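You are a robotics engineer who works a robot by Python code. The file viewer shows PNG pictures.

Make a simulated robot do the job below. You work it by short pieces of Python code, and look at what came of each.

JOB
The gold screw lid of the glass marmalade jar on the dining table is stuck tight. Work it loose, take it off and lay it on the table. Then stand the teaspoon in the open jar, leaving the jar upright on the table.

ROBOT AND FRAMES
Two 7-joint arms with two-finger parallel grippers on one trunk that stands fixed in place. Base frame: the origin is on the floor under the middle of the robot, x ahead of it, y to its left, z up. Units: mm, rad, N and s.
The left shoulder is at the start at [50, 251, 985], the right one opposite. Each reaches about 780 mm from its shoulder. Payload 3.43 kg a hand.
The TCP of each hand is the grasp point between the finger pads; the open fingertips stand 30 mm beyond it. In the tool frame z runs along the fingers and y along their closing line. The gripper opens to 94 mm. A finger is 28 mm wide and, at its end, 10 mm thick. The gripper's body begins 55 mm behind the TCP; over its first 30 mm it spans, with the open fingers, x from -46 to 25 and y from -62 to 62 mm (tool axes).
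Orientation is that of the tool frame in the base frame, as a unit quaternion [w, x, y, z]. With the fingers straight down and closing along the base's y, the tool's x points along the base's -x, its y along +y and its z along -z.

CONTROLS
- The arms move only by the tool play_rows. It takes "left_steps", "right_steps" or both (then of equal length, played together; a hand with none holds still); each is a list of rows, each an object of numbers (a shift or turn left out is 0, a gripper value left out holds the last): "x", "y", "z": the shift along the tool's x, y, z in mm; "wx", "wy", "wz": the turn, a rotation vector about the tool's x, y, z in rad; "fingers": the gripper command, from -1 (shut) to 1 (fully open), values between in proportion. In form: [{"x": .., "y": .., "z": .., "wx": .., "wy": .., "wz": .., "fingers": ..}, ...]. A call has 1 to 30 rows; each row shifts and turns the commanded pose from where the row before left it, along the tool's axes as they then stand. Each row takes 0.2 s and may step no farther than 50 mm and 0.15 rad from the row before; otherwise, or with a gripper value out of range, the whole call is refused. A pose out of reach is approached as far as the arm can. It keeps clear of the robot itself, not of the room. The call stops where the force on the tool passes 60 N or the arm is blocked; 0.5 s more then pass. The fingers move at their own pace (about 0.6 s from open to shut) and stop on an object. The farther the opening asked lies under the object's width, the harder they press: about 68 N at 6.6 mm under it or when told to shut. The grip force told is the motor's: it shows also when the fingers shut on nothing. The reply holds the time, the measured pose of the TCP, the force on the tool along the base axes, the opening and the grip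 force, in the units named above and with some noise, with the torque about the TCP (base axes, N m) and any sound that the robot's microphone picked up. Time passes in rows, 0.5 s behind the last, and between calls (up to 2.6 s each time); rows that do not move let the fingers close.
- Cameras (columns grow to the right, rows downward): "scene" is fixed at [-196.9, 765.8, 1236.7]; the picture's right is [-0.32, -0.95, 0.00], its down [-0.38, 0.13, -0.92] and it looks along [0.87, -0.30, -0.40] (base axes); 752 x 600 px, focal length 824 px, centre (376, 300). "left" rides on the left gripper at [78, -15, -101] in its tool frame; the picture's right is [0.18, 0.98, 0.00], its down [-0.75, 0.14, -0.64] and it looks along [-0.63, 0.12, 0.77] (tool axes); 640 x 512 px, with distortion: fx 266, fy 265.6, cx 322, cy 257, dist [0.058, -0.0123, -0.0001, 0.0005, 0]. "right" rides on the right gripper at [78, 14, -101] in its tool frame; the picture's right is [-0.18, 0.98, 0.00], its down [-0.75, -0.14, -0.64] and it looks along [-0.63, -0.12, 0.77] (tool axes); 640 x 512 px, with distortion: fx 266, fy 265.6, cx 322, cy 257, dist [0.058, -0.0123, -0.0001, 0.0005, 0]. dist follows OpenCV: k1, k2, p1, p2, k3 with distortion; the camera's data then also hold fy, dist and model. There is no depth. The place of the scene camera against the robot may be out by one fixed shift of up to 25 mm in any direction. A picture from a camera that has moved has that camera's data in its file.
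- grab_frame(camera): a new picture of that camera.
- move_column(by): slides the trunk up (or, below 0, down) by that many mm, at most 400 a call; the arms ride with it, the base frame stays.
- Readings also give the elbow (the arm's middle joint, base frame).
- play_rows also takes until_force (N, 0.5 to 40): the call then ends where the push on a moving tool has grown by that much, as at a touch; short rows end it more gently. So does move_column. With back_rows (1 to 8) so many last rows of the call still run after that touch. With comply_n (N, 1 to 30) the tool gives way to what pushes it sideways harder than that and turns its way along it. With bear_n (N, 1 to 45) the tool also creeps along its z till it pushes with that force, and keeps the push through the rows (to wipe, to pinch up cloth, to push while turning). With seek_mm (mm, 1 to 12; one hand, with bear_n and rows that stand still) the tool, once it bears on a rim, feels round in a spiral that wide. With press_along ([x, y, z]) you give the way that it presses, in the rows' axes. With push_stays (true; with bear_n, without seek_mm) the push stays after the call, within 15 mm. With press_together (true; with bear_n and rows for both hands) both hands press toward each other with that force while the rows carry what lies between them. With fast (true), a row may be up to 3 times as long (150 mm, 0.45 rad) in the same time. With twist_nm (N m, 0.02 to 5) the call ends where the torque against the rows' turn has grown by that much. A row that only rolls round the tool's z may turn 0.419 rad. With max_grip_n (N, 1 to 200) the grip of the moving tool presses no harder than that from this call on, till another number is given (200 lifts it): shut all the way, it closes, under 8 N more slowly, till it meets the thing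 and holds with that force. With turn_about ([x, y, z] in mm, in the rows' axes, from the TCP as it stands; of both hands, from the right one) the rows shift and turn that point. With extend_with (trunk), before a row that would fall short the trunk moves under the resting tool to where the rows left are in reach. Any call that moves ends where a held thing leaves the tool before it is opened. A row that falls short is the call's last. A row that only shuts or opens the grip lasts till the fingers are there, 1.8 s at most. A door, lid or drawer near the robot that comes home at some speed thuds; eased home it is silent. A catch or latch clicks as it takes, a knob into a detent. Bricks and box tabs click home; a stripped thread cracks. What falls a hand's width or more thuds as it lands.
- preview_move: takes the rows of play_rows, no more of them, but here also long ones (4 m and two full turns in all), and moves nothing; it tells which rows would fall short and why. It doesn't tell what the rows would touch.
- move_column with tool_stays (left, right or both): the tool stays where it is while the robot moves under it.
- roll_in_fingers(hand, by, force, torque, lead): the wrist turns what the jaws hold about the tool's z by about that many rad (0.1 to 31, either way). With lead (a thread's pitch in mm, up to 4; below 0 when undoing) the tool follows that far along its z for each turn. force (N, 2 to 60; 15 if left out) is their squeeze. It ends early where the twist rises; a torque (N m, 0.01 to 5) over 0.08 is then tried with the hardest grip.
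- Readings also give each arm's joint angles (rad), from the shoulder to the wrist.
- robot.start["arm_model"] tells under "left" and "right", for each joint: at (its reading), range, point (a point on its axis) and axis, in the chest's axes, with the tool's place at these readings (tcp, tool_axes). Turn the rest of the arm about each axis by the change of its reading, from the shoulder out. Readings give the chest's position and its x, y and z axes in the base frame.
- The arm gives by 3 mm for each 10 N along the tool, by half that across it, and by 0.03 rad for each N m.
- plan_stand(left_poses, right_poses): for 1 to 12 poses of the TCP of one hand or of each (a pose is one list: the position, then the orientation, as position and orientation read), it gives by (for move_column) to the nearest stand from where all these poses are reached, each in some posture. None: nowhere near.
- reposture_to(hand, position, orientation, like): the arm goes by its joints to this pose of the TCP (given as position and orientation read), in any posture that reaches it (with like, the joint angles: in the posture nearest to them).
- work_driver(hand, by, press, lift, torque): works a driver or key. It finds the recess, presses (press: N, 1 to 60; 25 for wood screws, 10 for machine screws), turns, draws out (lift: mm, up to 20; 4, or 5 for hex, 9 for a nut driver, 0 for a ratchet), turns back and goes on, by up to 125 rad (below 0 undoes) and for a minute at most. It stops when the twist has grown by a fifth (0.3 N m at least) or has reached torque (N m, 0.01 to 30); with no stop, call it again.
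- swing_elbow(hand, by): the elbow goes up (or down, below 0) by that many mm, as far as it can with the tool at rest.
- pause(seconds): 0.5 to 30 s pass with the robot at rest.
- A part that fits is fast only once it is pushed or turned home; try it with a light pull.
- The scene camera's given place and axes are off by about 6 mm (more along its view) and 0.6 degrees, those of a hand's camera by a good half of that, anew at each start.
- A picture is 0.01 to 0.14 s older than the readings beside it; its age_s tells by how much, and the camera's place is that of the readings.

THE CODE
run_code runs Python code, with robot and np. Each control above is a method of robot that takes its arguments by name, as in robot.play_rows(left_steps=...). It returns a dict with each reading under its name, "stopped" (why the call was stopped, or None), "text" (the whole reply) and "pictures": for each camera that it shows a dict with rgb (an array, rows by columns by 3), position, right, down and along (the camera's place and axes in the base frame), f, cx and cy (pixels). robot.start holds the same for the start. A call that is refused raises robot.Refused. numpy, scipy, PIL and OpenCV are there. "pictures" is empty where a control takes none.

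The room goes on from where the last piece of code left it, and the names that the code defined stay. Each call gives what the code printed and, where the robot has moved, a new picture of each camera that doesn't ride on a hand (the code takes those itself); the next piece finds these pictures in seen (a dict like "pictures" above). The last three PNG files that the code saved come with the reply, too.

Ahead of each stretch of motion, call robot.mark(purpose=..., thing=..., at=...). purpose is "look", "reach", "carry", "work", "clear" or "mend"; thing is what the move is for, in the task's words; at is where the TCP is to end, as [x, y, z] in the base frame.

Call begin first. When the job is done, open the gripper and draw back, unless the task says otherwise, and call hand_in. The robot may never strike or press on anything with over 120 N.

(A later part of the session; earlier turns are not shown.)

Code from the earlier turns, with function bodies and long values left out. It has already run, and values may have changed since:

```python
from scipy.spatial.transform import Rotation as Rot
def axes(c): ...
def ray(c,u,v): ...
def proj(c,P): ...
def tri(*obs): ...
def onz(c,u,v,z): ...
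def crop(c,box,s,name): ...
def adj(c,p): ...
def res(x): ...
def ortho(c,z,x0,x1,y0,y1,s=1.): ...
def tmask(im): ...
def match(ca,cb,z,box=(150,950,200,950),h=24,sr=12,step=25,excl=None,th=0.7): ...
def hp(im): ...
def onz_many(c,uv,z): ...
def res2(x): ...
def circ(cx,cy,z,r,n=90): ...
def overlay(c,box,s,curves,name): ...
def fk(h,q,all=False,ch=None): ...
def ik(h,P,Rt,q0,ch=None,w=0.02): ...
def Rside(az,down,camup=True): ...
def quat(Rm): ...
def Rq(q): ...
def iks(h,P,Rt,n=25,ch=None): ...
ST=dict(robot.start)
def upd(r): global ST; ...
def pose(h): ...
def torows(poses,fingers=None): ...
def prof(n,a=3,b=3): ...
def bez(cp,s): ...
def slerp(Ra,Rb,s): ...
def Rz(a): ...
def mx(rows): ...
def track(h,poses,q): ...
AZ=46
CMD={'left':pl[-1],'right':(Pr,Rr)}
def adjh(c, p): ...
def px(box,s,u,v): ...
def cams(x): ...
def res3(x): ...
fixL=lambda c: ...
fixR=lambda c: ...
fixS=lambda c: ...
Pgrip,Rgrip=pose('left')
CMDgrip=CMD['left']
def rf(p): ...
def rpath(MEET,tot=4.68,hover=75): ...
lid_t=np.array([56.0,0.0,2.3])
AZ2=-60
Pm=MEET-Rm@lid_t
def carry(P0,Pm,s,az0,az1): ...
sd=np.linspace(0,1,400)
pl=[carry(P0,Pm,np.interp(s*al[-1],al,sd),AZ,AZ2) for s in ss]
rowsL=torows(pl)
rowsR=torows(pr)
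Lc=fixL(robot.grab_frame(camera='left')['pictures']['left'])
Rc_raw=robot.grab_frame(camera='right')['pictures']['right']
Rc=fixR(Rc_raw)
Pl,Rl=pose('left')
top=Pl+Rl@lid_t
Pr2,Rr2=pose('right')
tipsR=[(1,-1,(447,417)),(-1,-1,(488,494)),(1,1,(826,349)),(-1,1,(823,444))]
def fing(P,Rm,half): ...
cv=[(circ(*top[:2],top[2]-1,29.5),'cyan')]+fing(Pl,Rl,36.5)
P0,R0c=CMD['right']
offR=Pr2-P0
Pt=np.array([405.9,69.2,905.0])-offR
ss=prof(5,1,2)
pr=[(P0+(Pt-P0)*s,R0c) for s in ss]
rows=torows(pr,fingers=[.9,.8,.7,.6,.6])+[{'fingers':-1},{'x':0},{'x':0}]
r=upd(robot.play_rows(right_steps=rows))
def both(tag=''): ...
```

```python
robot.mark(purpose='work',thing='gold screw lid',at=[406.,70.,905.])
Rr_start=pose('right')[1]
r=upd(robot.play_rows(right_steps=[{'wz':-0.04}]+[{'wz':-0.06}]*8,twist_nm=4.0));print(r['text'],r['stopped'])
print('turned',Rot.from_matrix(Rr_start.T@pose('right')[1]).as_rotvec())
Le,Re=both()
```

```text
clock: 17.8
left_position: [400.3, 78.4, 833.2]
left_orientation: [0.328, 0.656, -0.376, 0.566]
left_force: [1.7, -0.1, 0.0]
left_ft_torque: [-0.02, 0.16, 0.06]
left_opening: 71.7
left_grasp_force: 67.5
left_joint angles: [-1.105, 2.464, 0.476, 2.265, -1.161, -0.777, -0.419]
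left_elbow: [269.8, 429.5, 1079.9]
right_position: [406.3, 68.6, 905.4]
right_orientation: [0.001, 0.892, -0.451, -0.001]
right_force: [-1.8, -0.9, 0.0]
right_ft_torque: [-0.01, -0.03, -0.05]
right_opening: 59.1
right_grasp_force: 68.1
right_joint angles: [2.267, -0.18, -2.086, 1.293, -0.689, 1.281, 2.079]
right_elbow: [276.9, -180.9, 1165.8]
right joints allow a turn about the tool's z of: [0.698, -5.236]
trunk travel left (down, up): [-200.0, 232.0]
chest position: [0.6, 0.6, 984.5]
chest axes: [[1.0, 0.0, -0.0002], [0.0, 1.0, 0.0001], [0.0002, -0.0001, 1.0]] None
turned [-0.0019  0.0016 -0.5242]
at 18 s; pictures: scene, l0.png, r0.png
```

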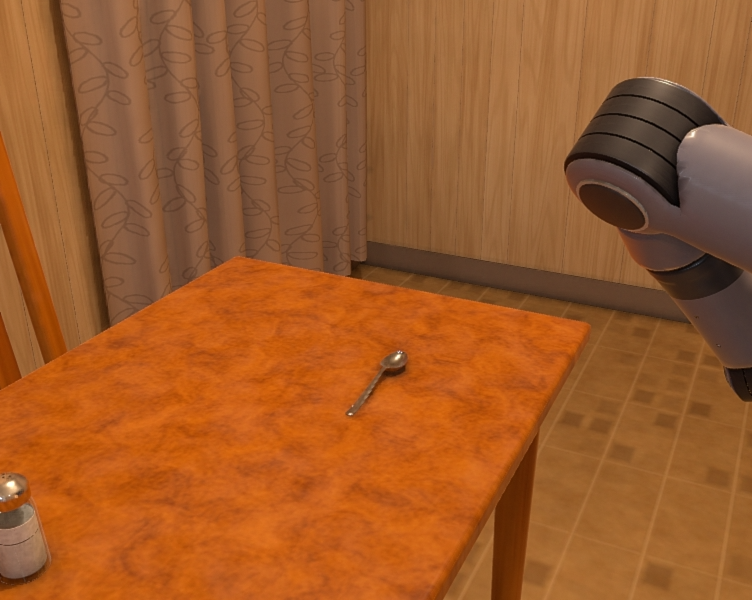

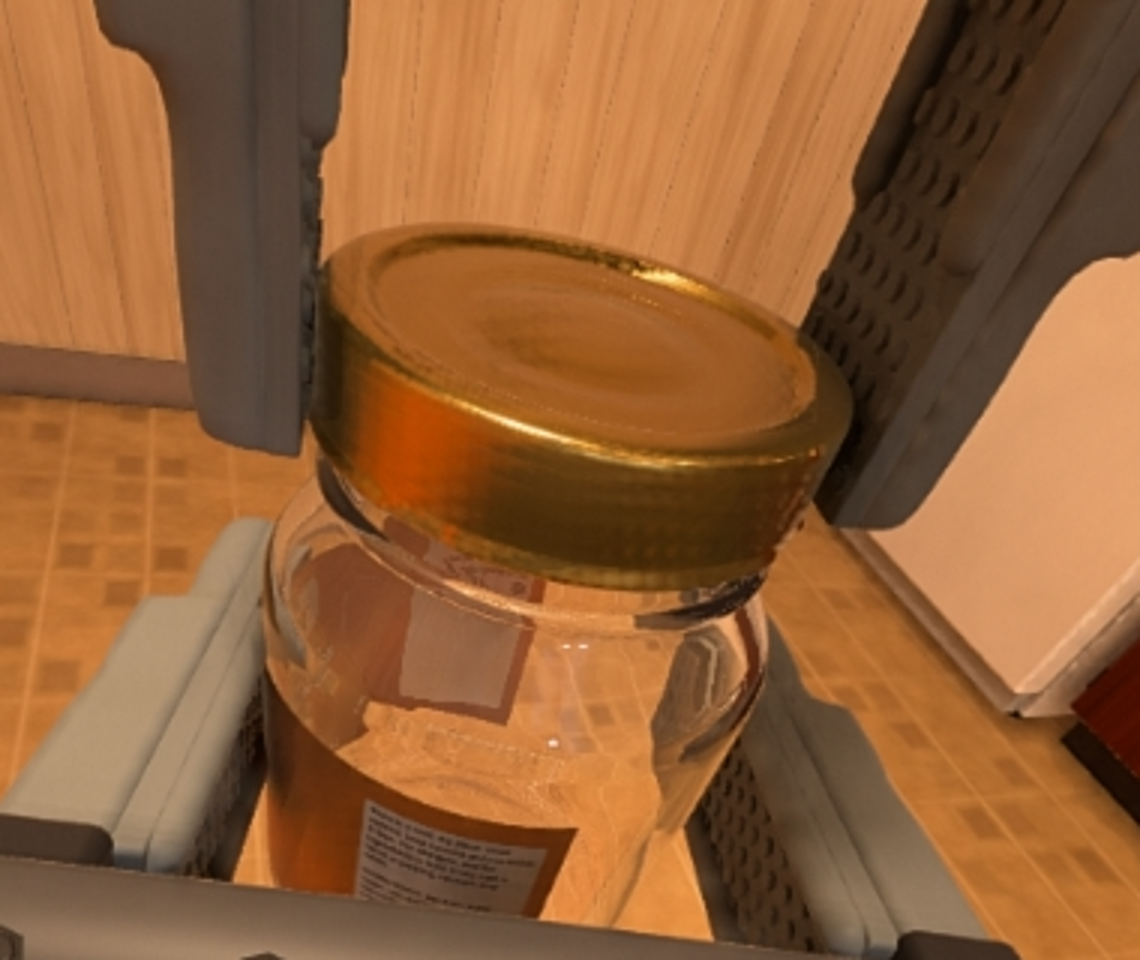

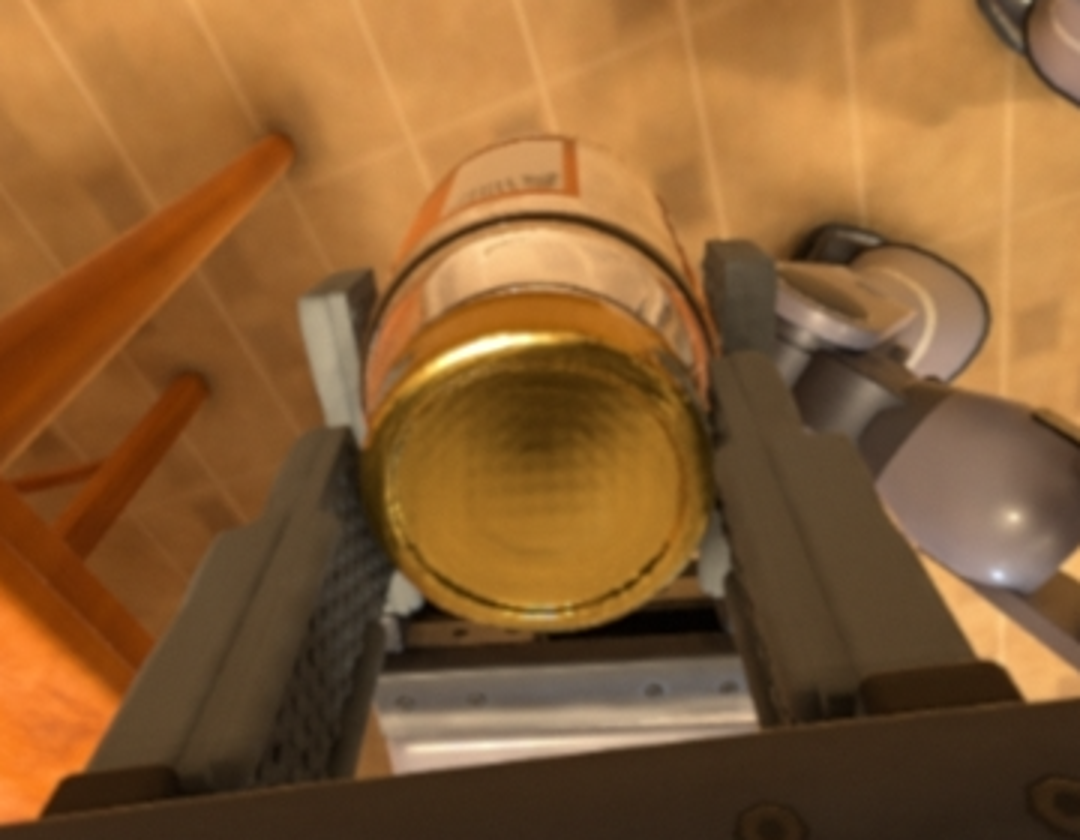

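```python
rows=[{'wz':-0.149,'z':-0.11}]*18
r=upd(robot.play_rows(right_steps=rows,twist_nm=1.0));print(r['text'],r['stopped'])
Lf,Rf=both()
```

```text
clock: 21.7
left_position: [400.9, 78.4, 833.1]
left_orientation: [0.327, 0.656, -0.375, 0.568]
left_force: [4.9, 0.1, -0.9]
left_ft_torque: [-0.12, 0.07, 0.1]
left_opening: 71.7
left_grasp_force: 68.1
left_joint angles: [-1.108, 2.466, 0.478, 2.264, -1.161, -0.782, -0.422]
left_elbow: [269.5, 428.3, 1077.0]
right_position: [406.9, 69.7, 906.5]
right_orientation: [-0.003, 0.642, 0.767, 0.0]
right_force: [-4.1, 0.2, -0.6]
right_ft_torque: [0.15, 0.17, -0.03]
right_opening: 59.1
right_grasp_force: 67.8
right_joint angles: [1.984, -0.08, -1.71, 1.292, -1.122, 1.525, -0.414]
right_elbow: [321.0, -206.3, 1102.8]
right joints allow a turn about the tool's z of: [3.491, -2.618]
trunk travel left (down, up): [-200.0, 232.0]
chest position: [0.6, 0.7, 984.6]
chest axes: [[1.0, 0.0, -0.0002], [0.0, 1.0, 0.0], [0.0002, 0.0, 1.0]] None
at 22 s; pictures: scene, l0.png, r0.png
```

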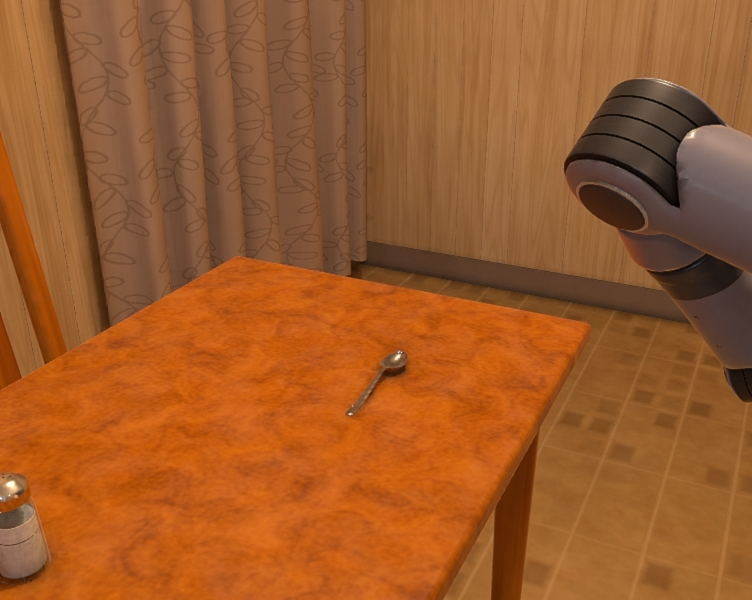

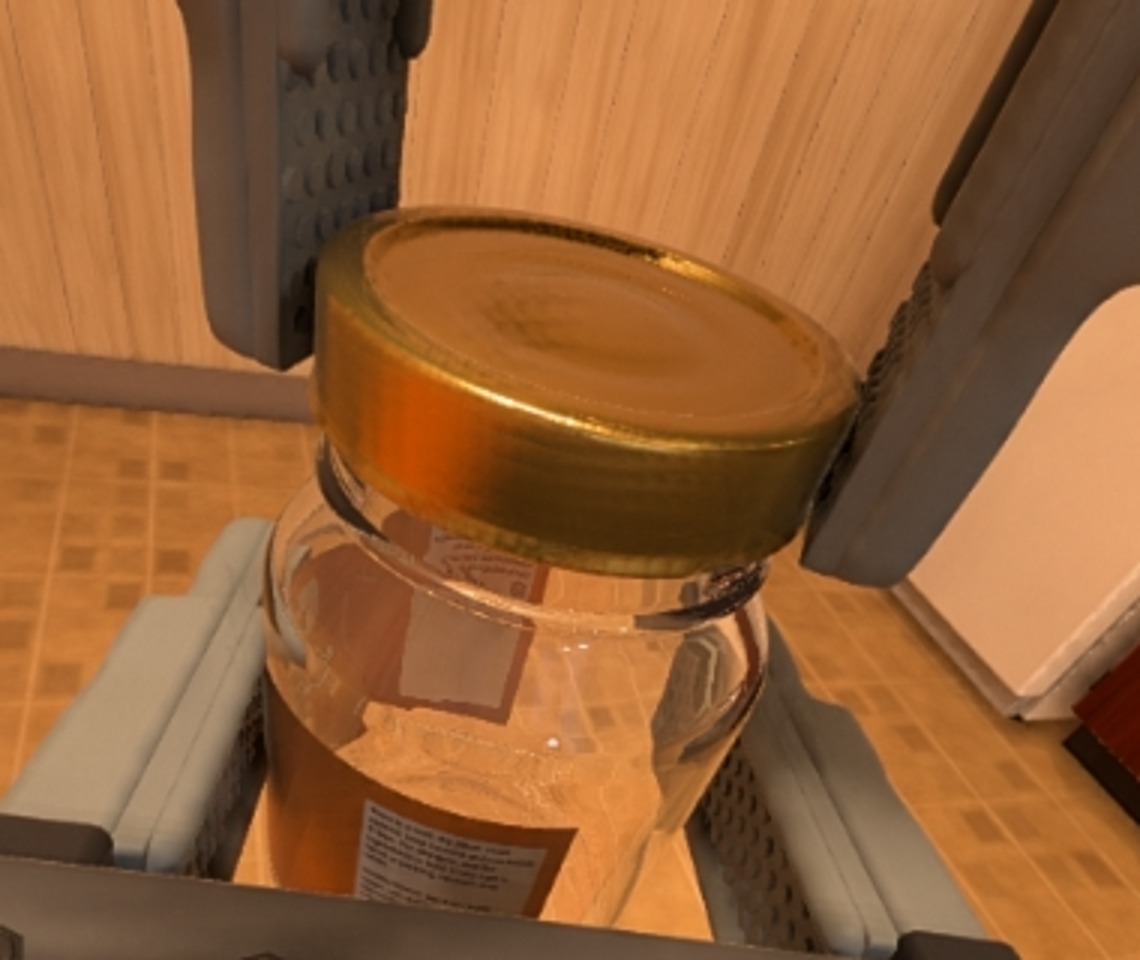

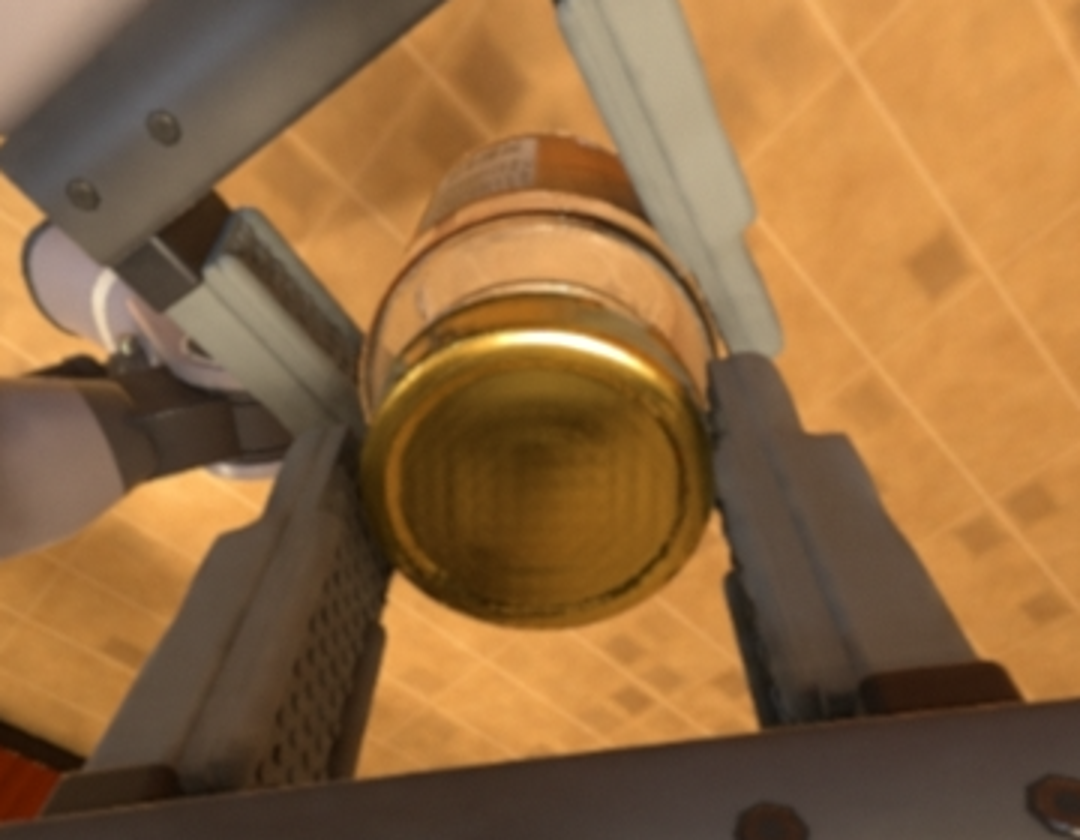

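```python
P0,R0c=pose('right');n=16
pr=[(P0+np.array([-0.8,0,3.4])*i/n,R0c@Rz(-0.149*i)) for i in range(n+1)]
rows=torows(pr)+[{'x':0},{'x':0}]
r=upd(robot.play_rows(right_steps=rows,twist_nm=1.0));print(r['text'],r['stopped'])
Lg,Rg_=both()
```

```text
clock: 25.3
left_position: [400.0, 78.4, 832.8]
left_orientation: [0.327, 0.655, -0.379, 0.566]
left_force: [-0.2, -0.3, -2.1]
left_mean force: [0.23, -0.11, -2.44]
left_ft_torque: [0.02, 0.02, -0.02]
left_opening: 71.7
left_grasp_force: 67.5
left_joint angles: [-1.103, 2.464, 0.476, 2.267, -1.161, -0.777, -0.422]
left_elbow: [270.9, 431.2, 1079.2]
right_position: [405.7, 68.9, 909.8]
right_orientation: [-0.002, -0.474, 0.88, 0.002]
right_force: [-0.6, -0.8, -0.3]
right_mean force: [0.16, -0.09, 0.19]
right_ft_torque: [0.0, -0.02, 0.01]
right_opening: 59.1
right_grasp_force: 67.7
right_joint angles: [1.84, -0.079, -1.51, 1.281, -1.321, 1.684, -2.749]
right_elbow: [331.1, -207.7, 1065.4]
right joints allow a turn about the tool's z of: [5.934, -0.175]
trunk travel left (down, up): [-200.0, 232.0]
chest position: [0.7, -0.2, 984.2]
chest axes: [[1.0, 0.0, -0.0001], [0.0, 1.0, 0.0], [0.0001, 0.0, 1.0]] None
at 25 s; pictures: scene, l0.png, r0.png
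```

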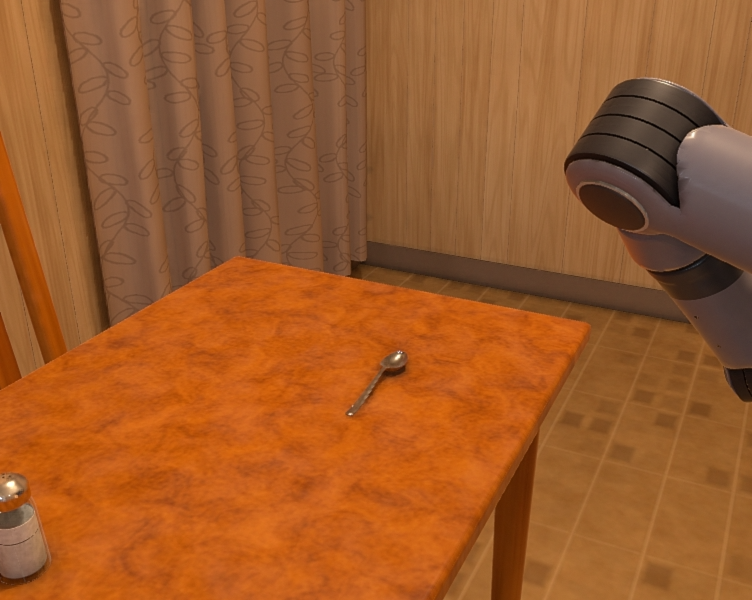

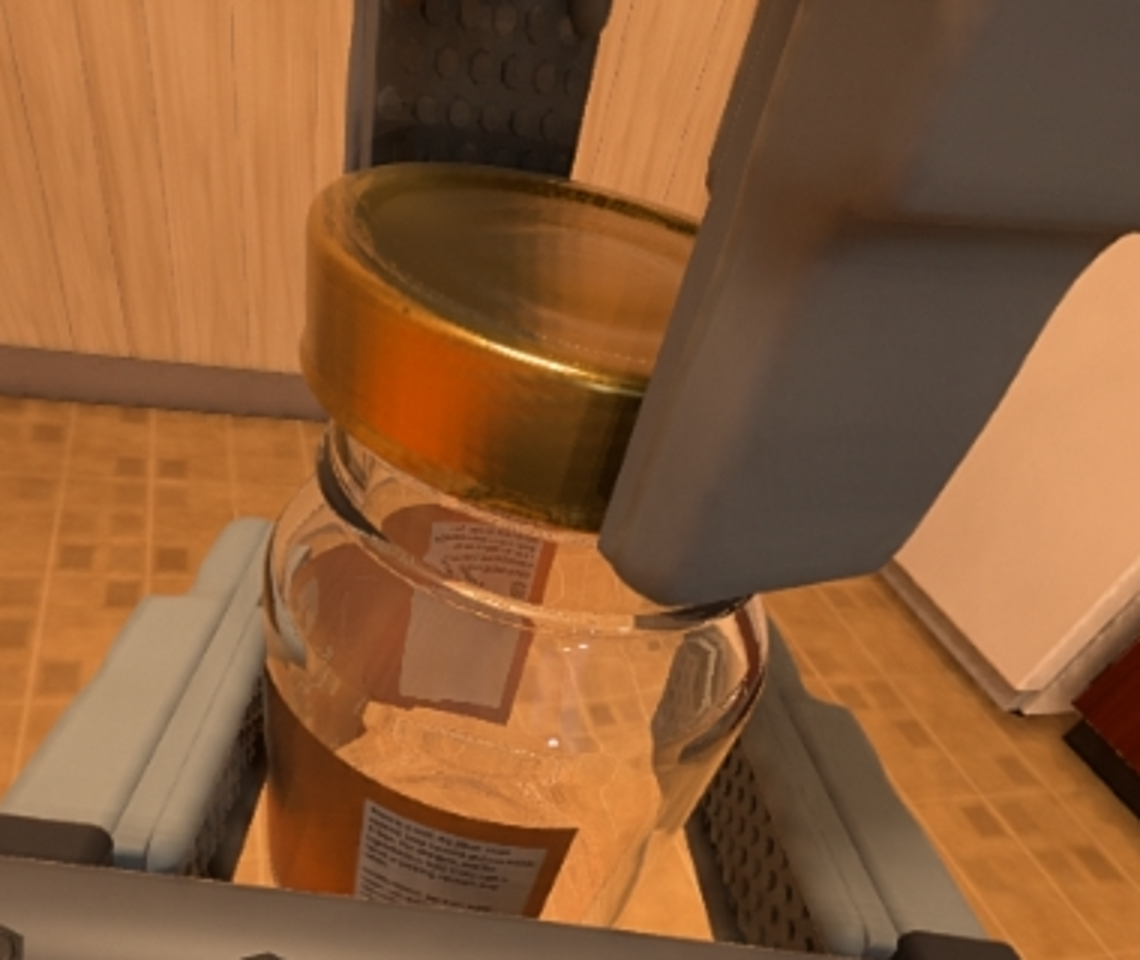

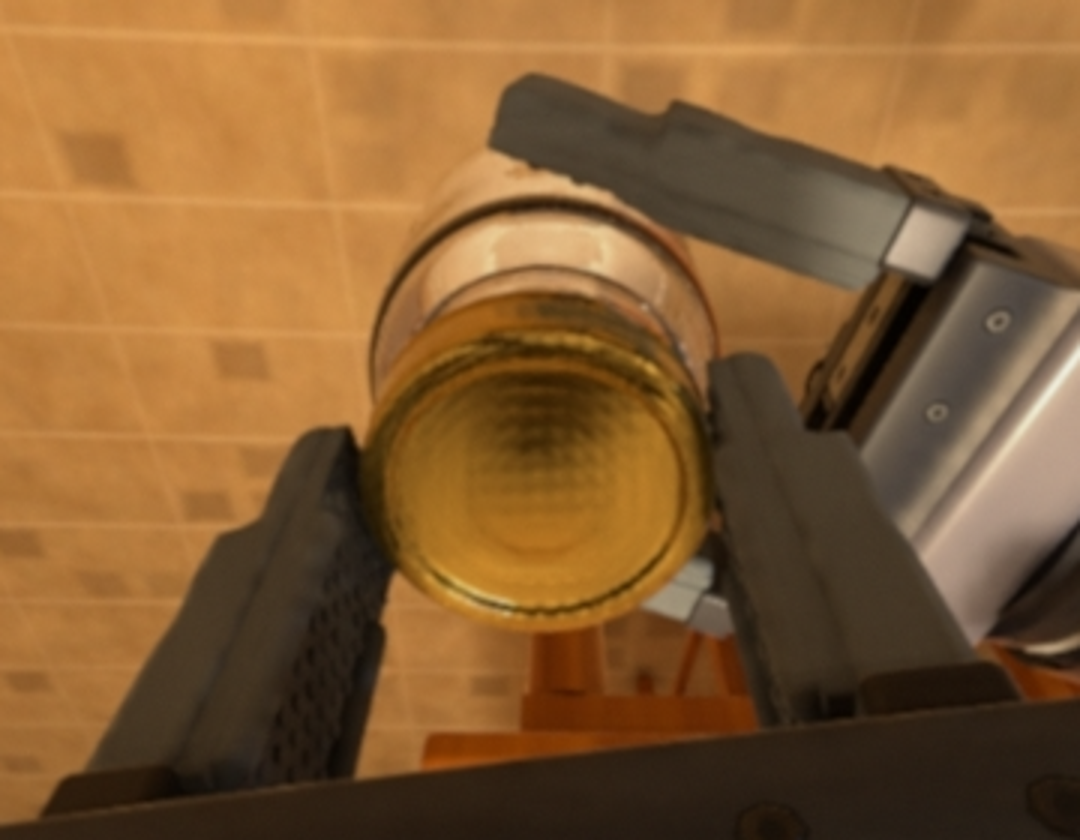

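```python
robot.mark(purpose='clear',thing='gold screw lid',at=[405.7,68.9,985.])
rows=[{'z':1.3},{'fingers':0.75},{'z':-10,'fingers':1},{'z':-22},{'z':-26},{'z':-18}]
r=upd(robot.play_rows(right_steps=rows));print(r['text'],r['stopped'])
Lh,Rh=both()
```

```text
clock: 27.1
left_position: [400.0, 78.4, 832.7]
left_orientation: [0.327, 0.656, -0.379, 0.566]
left_force: [-0.9, -0.2, -2.2]
left_ft_torque: [0.05, 0.04, 0.03]
left_opening: 71.7
left_grasp_force: 68.0
left_joint angles: [-1.103, 2.464, 0.476, 2.267, -1.161, -0.777, -0.422]
left_elbow: [268.7, 431.7, 1074.2]
right_position: [406.9, 69.4, 984.7]
right_orientation: [-0.002, -0.474, 0.88, 0.002]
right_force: [-1.3, -0.2, -0.3]
right_ft_torque: [-0.02, 0.0, -0.03]
right_opening: 94.1
right_grasp_force: 0.1
right_joint angles: [1.96, -0.122, -1.421, 1.129, -1.251, 1.819, -2.81]
right_elbow: [321.2, -193.4, 1096.5]
right joints allow a turn about the tool's z of: [5.76, -0.175]
trunk travel left (down, up): [-200.0, 232.0]
chest position: [0.7, -0.2, 984.2]
chest axes: [[1.0, 0.0, -0.0002], [0.0, 1.0, 0.0], [0.0002, 0.0, 1.0]] None
at 27 s; pictures: scene, l0.png, r0.png
```

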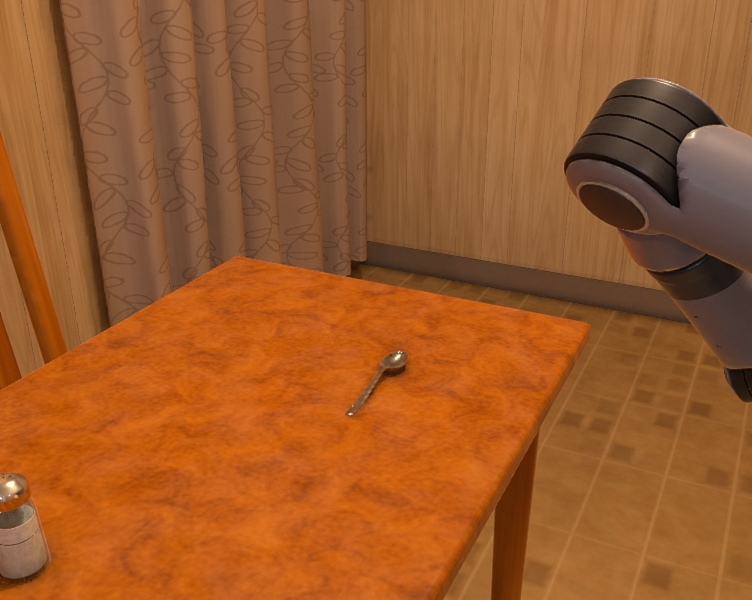

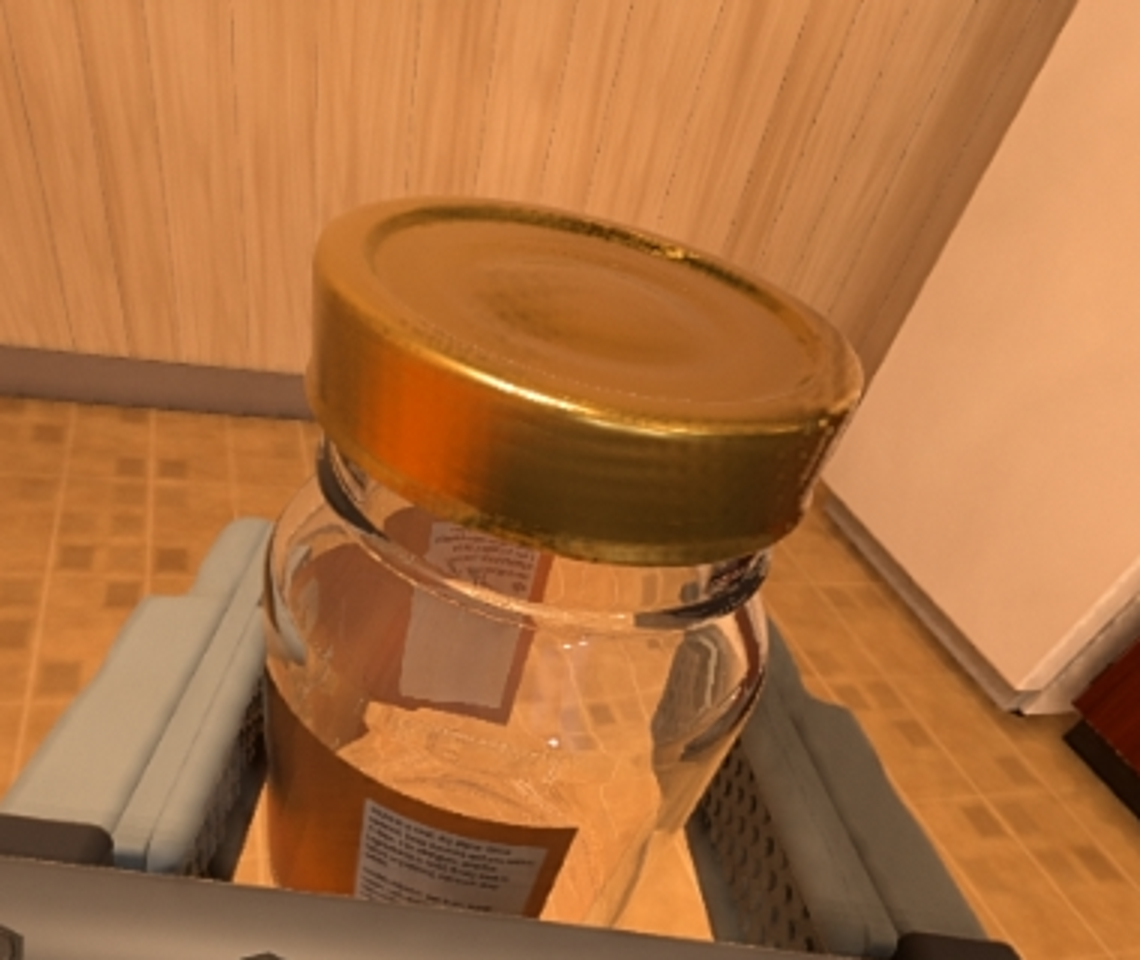

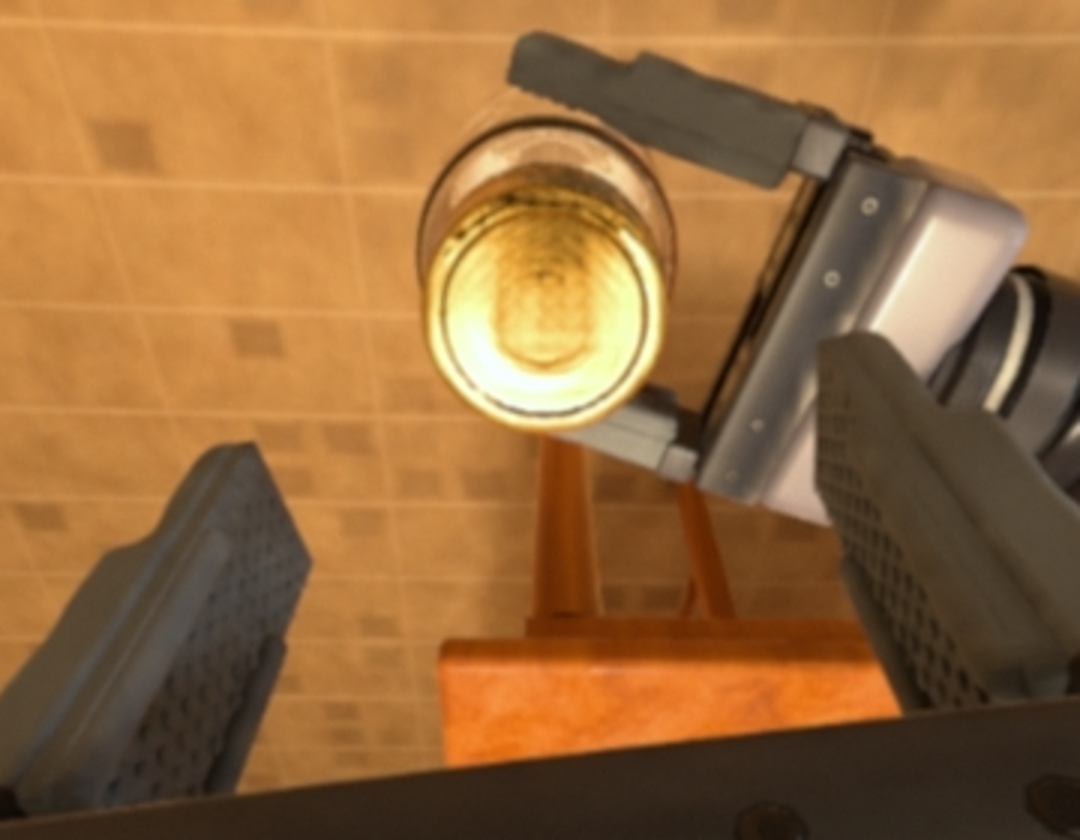

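```python
Pend=CMDgrip[0]+[0,0,6];Pst=CMD['left'][0]
def back(s):
    P=bez([Pst,np.array([510,360,Pst[2]+12]),Pend+[0,-20,62],Pend+[0,0,62],Pend],s)
    t=np.clip((Pend[1]-P[1])/(Pend[1]-Pst[1]),0,1);return P,Rside(AZ+(AZ2-AZ)*t,8)
pp=np.array([back(s)[0] for s in sd]);al=np.r_[0,np.cumsum(np.linalg.norm(np.diff(pp,axis=0),axis=1))]
pl=[back(np.interp(s*al[-1],al,sd)) for s in prof(25,4,5)]
rows=torows(pl);print(mx(rows),np.array([p for p,_ in pl[-7:]]).round(0))
pv=robot.preview_move(left_steps=rows)['text'];print(pv)
assert pv.startswith('every row')
robot.mark(purpose='carry',thing='marmalade jar',at=[float(v) for v in CMDgrip[0]])
r=upd(robot.play_rows(left_steps=rows));print(r['stopped'],ST['left_position'],ST['left_orientation'],ST['left_force']);CMD['left']=pl[-1]
assert r['stopped'] is None
P0,R0c=CMD['left'];h=ST['left_position'][2]-Pgrip[2];print('height left',h)
dn=torows([(P0+[0,0,-(h+1.5)*i/4],R0c) for i in range(5)])
r=upd(robot.play_rows(left_steps=dn,until_force=2.5));print(r['text'],r['stopped'])
Li=fixL(robot.grab_frame(camera='left')['pictures']['left']);crop(Li,(0,0,640,512),2,'l0.png')
```

```text
(np.float64(32.30671358932845), np.float64(0.09600413793165376)) [[488. 617. 858.]
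 [488. 650. 855.]
 [488. 676. 850.]
 [488. 694. 838.]
 [487. 700. 824.]
 [487. 701. 813.]
 [487. 701. 808.]]
every row is in reach
None [488.4, 701.7, 805.6] [-0.255, 0.694, 0.296, 0.605] [-0.3, 0.0, -2.4]
height left 3.7000000000000455
clock: 33.8
left_position: [488.0, 697.9, 803.1]
left_orientation: [-0.255, 0.695, 0.295, 0.604]
left_force: [-0.2, 0.8, -2.4]
left_ft_torque: [-0.02, 0.04, 0.0]
left_opening: 71.7
left_grasp_force: 67.8
left_joint angles: [-0.953, 2.021, 0.028, 1.452, -0.14, -0.909, -0.517]
left_elbow: [167.1, 516.2, 1042.8]
right_position: [406.7, 69.6, 984.5]
right_orientation: [-0.002, -0.474, 0.88, 0.001]
right_force: [-0.9, -0.5, -0.1]
right_ft_torque: [0.02, -0.02, 0.01]
right_opening: 94.1
right_grasp_force: 0.0
right_joint angles: [1.96, -0.122, -1.421, 1.131, -1.251, 1.82, -2.808]
right_elbow: [321.2, -193.4, 1096.5]
left joints allow a turn about the tool's z of: [3.142, -3.84]
trunk travel left (down, up): [-200.0, 232.0]
chest position: [0.7, -0.1, 984.1]
chest axes: [[1.0, 0.0, -0.0001], [0.0, 1.0, -0.0002], [0.0001, 0.0002, 1.0]] None
at 34 s; pictures: scene, l0.png
```

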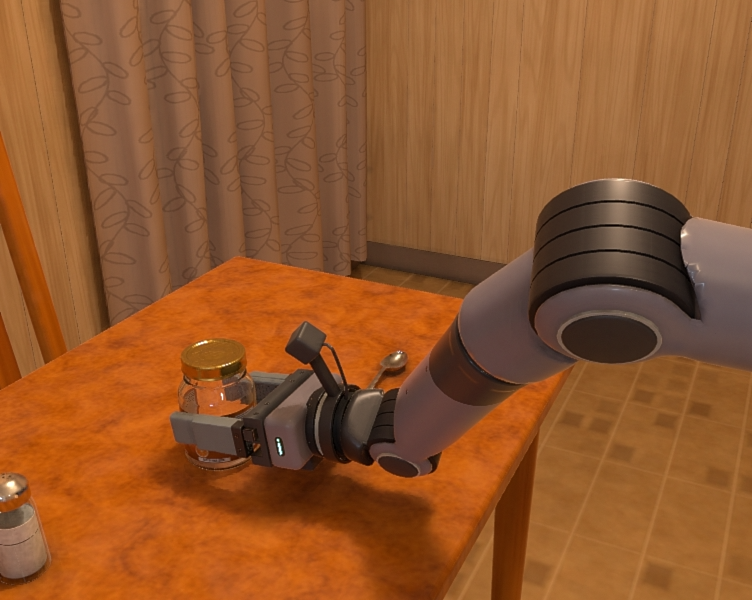

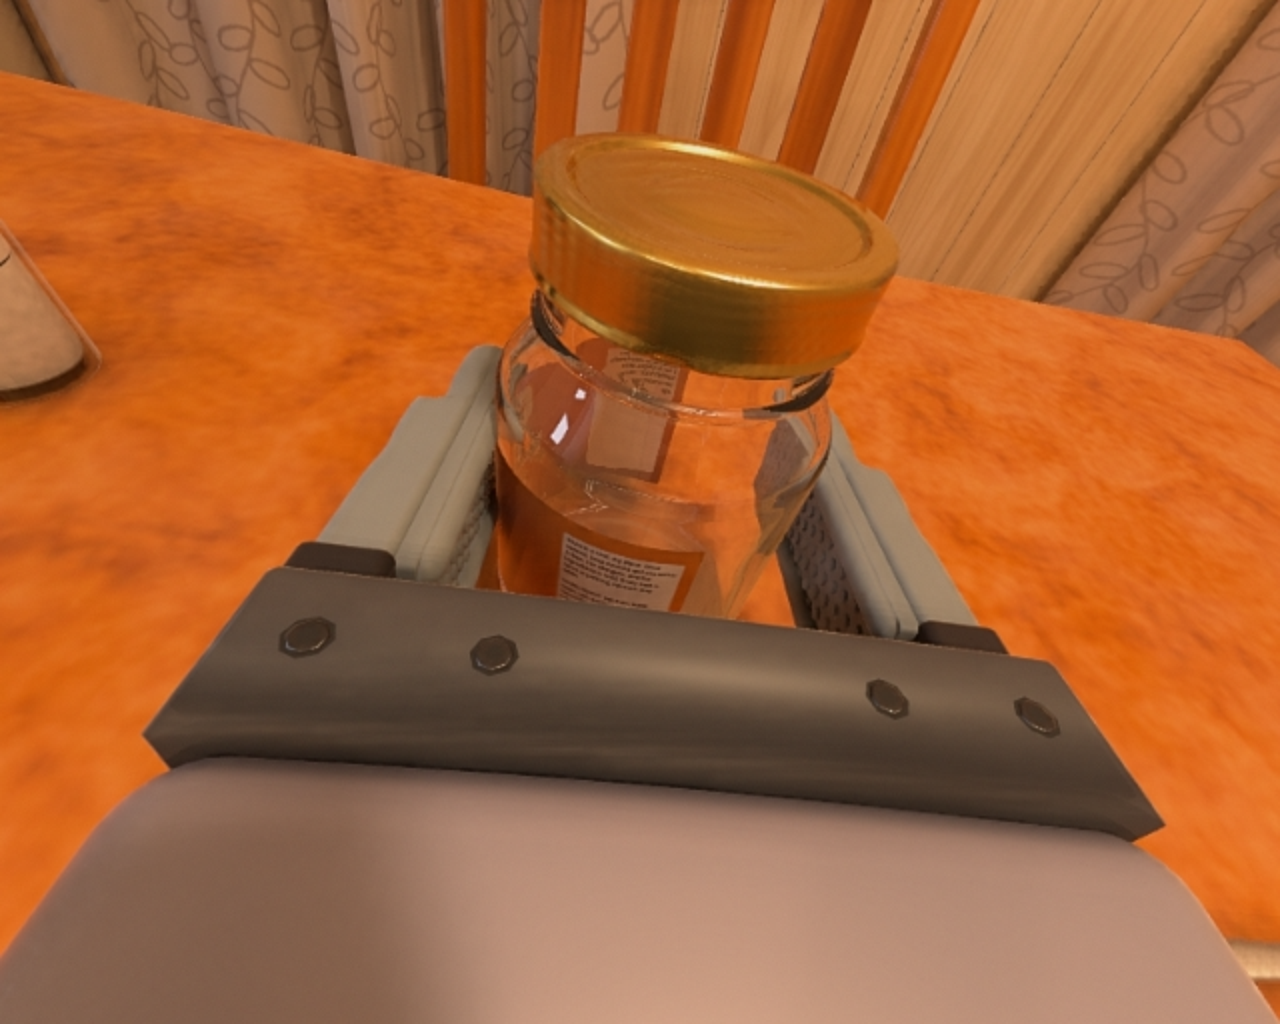

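```python
P0,R0c=dnend=(CMD['left'][0]+[0,0,-(h+1.5)],CMD['left'][1])
dn=torows([(P0+[0,0,-1.2*i],R0c) for i in range(4)])
r=upd(robot.play_rows(left_steps=dn,until_force=2.5));print(r['text'],r['stopped'])
```

```text
clock: 35.0
left_position: [487.9, 699.6, 801.9]
left_orientation: [-0.255, 0.695, 0.294, 0.605]
left_force: [-0.6, -0.1, 0.5]
left_ft_torque: [0.02, -0.01, 0.01]
left_opening: 71.7
left_grasp_force: 68.1
left_joint angles: [-0.967, 2.023, 0.035, 1.445, -0.143, -0.913, -0.51]
left_elbow: [169.1, 519.4, 1043.5]
right_position: [406.7, 69.4, 984.5]
right_orientation: [-0.002, -0.474, 0.88, 0.001]
right_force: [0.9, 0.3, -0.1]
right_ft_torque: [0.01, 0.0, 0.01]
right_opening: 94.1
right_grasp_force: 0.0
right_joint angles: [1.96, -0.122, -1.421, 1.131, -1.251, 1.82, -2.808]
right_elbow: [321.2, -193.4, 1096.5]
left joints allow a turn about the tool's z of: [3.142, -3.84]
trunk travel left (down, up): [-200.0, 232.0]
chest position: [0.6, -0.2, 984.1]
chest axes: [[1.0, 0.0, 0.0], [0.0, 1.0, 0.0], [0.0, 0.0, 1.0]]
stopped in row 3 (left hand): the force on the tool changed by as much as was asked; the commanded pose now lies on the row's line, as far along as the tool got stopped in row 3 (left hand): the force on the tool changed by as much as was asked; the commanded pose now lies on the row's line, as far along as the tool got
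at 35 s; pictures: scene
```

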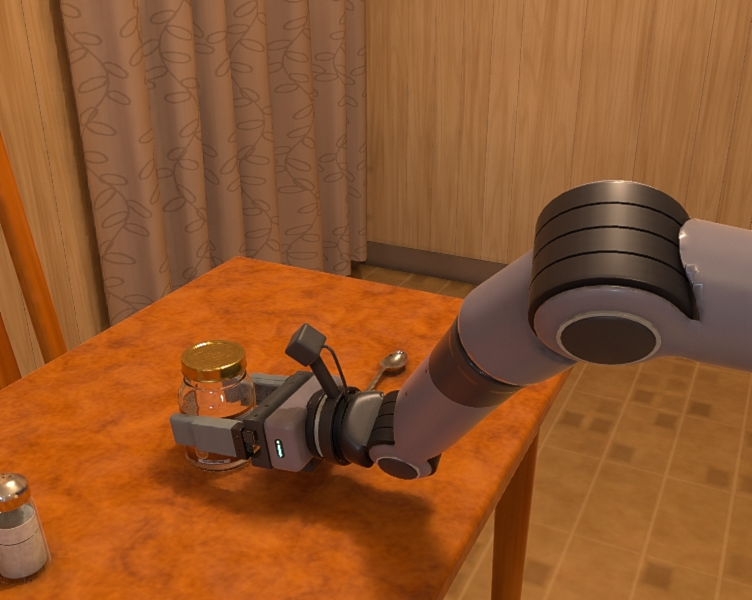

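```python
Pl,Rl=pose('left');Jn=(Pl+Rl@lid_t)[:2];print(Jn)
Jn=np.array([493.6,706.5])
D=60;Rlid=Rside(AZ,D);out=np.array([np.cos(np.radians(AZ)),np.sin(np.radians(AZ)),0])
Plid=np.array([*Jn,881.0])-5*out
P0=Pl+[0,0,-1.0]
ss=prof(9,1,2)
pl=[(bez([P0,(P0+Plid)/2-10*out+[0,0,10],Plid],s),Rside(AZ,8+(D-8)*s)) for s in ss]
rows=[{'fingers':1}]+torows(pl,fingers=[1,1,1,1,1,1,.9,.75,.65]);print(mx(rows[1:]))
pv=robot.preview_move(left_steps=rows)['text'];print(pv);assert pv.startswith('every row')
robot.mark(purpose='reach',thing='gold screw lid',at=[float(v) for v in Plid])
r=upd(robot.play_rows(left_steps=rows));print(r['text'],r['stopped'],Plid);CMD['left']=pl[-1]
Lj=fixL(robot.grab_frame(camera='left')['pictures']['left']);Sj=fixS(robot.grab_frame(camera='scene')['pictures']['scene'])
cv=[(circ(*Jn,859.5,29.5),'cyan'),(circ(*Jn,846.5,29.5),'cyan')]
overlay(Lj,(160,80,500,360),3,cv,'l0.png');overlay(Sj,(140,250,320,490),5,cv,'s0.png')
```

```text
[494.8388 706.8359]
(np.float64(12.716832160601161), np.float64(0.12101))
every row is in reach
clock: 38.6
left_position: [490.6, 703.0, 882.1]
left_orientation: [-0.101, 0.89, 0.377, 0.237]
left_force: [0.1, -0.1, -0.5]
left_ft_torque: [0.01, 0.01, 0.01]
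left_opening: 77.6
left_grasp_force: 0.1
left_joint angles: [-0.777, 2.065, 0.377, 0.941, 1.88, -0.96, -2.639]
left_elbow: [169.4, 511.8, 1074.8]
right_position: [406.7, 69.4, 984.6]
right_orientation: [-0.002, -0.474, 0.88, 0.002]
right_force: [0.3, 0.3, 0.0]
right_ft_torque: [-0.01, 0.01, -0.03]
right_opening: 94.1
right_grasp_force: 0.0
right_joint angles: [1.96, -0.122, -1.421, 1.131, -1.251, 1.819, -2.808]
right_elbow: [321.2, -193.4, 1096.5]
left joints allow a turn about the tool's z of: [0.349, -5.934]
trunk travel left (down, up): [-200.0, 232.0]
chest position: [0.7, -0.2, 984.4]
chest axes: [[1.0, 0.0, -0.0001], [0.0, 1.0, 0.0], [0.0001, 0.0, 1.0]] None [490.1267 702.9033 881.    ]
at 39 s; pictures: scene, l0.png, s0.png
```

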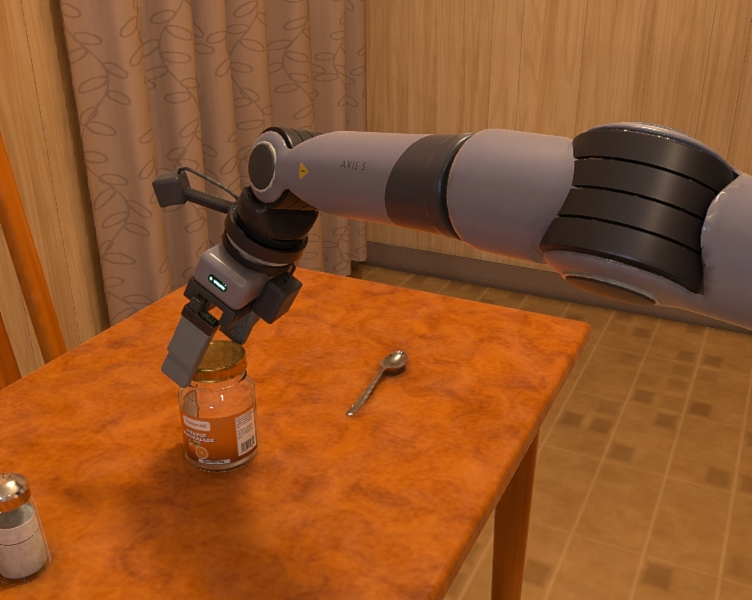

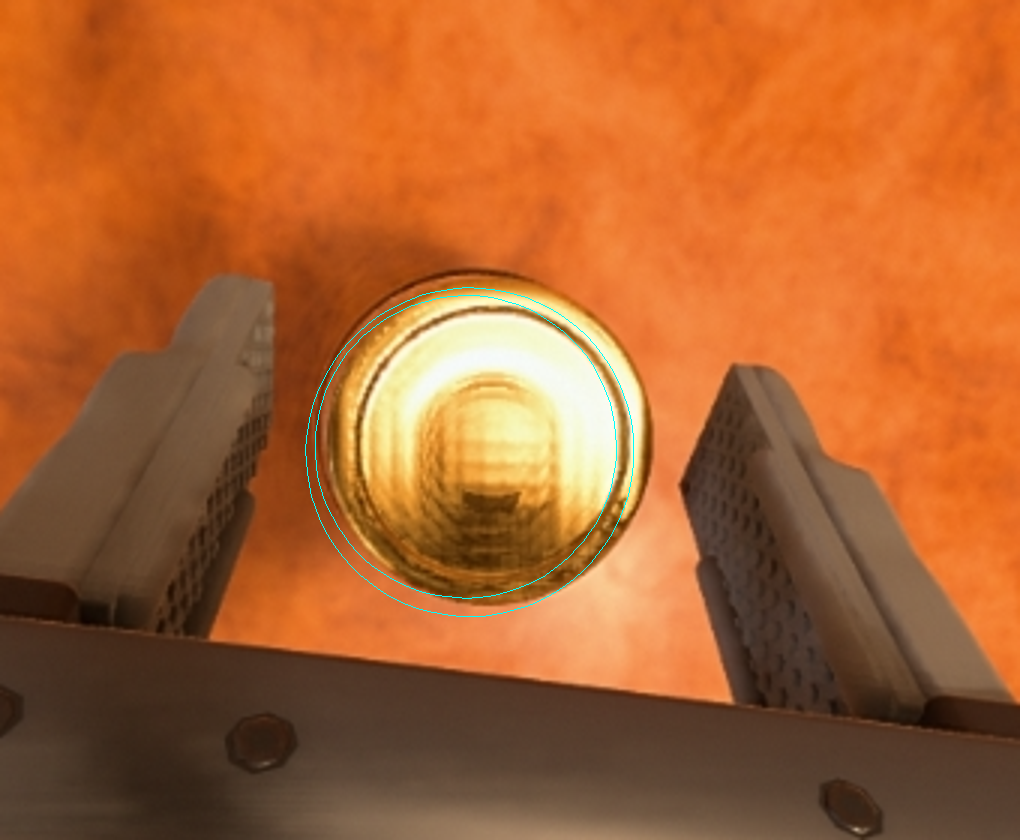

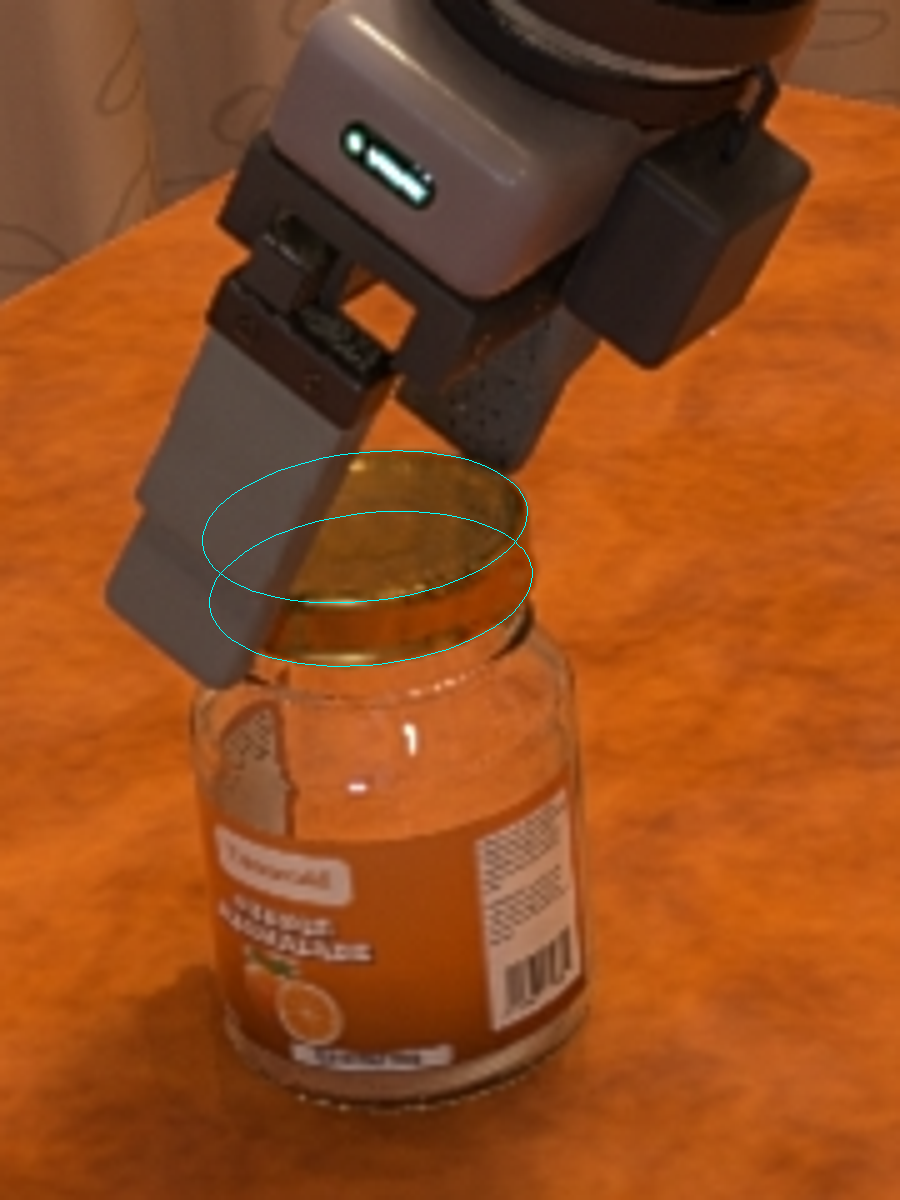

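```python
P0,R0c=CMD['left'];P1=P0+R0c@[0,0.8,0]+[0,0,-1.2]
r=upd(robot.play_rows(left_steps=torows([(P0,R0c),(P1,R0c)])+[{'fingers':-1}],max_grip_n=30));print(ST['left_position'],ST['left_opening'],ST['left_grasp_force'],ST['left_force'],r['stopped'])
Plidgrip=pose('left')[0]
assert 55<ST['left_opening']<63
robot.mark(purpose='carry',thing='gold screw lid',at=[417.,627.,785.])
pl=[(P1+[0,0,z],R0c) for z in (0,4,9,14)]
r=upd(robot.play_rows(left_steps=torows(pl),until_force=1.8));print(r['text'],r['stopped']);CMD['left']=pl[-1]
Sk=fixS(robot.grab_frame(camera='scene')['pictures']['scene']);crop(Sk,(140,250,320,490),5,'s0.png')
```

```text
[490.2, 703.4, 879.7] 60.3 18.7 [1.0, -0.6, 0.3] None
clock: 41.2
left_position: [491.8, 702.9, 894.2]
left_orientation: [-0.101, 0.889, 0.378, 0.237]
left_force: [0.2, 0.3, 0.1]
left_ft_torque: [-0.03, -0.05, 0.03]
left_opening: 60.2
left_grasp_force: 26.4
left_joint angles: [-0.763, 2.073, 0.386, 0.923, 1.883, -0.988, -2.651]
left_elbow: [167.4, 510.9, 1081.3]
right_position: [406.7, 69.4, 984.6]
right_orientation: [-0.002, -0.474, 0.88, 0.001]
right_force: [-0.1, -0.5, 0.5]
right_ft_torque: [0.01, -0.02, 0.0]
right_opening: 94.1
right_grasp_force: 0.0
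right_joint angles: [1.96, -0.122, -1.421, 1.131, -1.251, 1.819, -2.808]
right_elbow: [321.2, -193.4, 1096.5]
left joints allow a turn about the tool's z of: [0.349, -5.934]
trunk travel left (down, up): [-200.0, 232.0]
chest position: [0.6, -0.2, 984.4]
chest axes: [[1.0, 0.0, 0.0], [0.0, 1.0, 0.0], [0.0, 0.0, 1.0]] None
at 41 s; pictures: scene, s0.png
```

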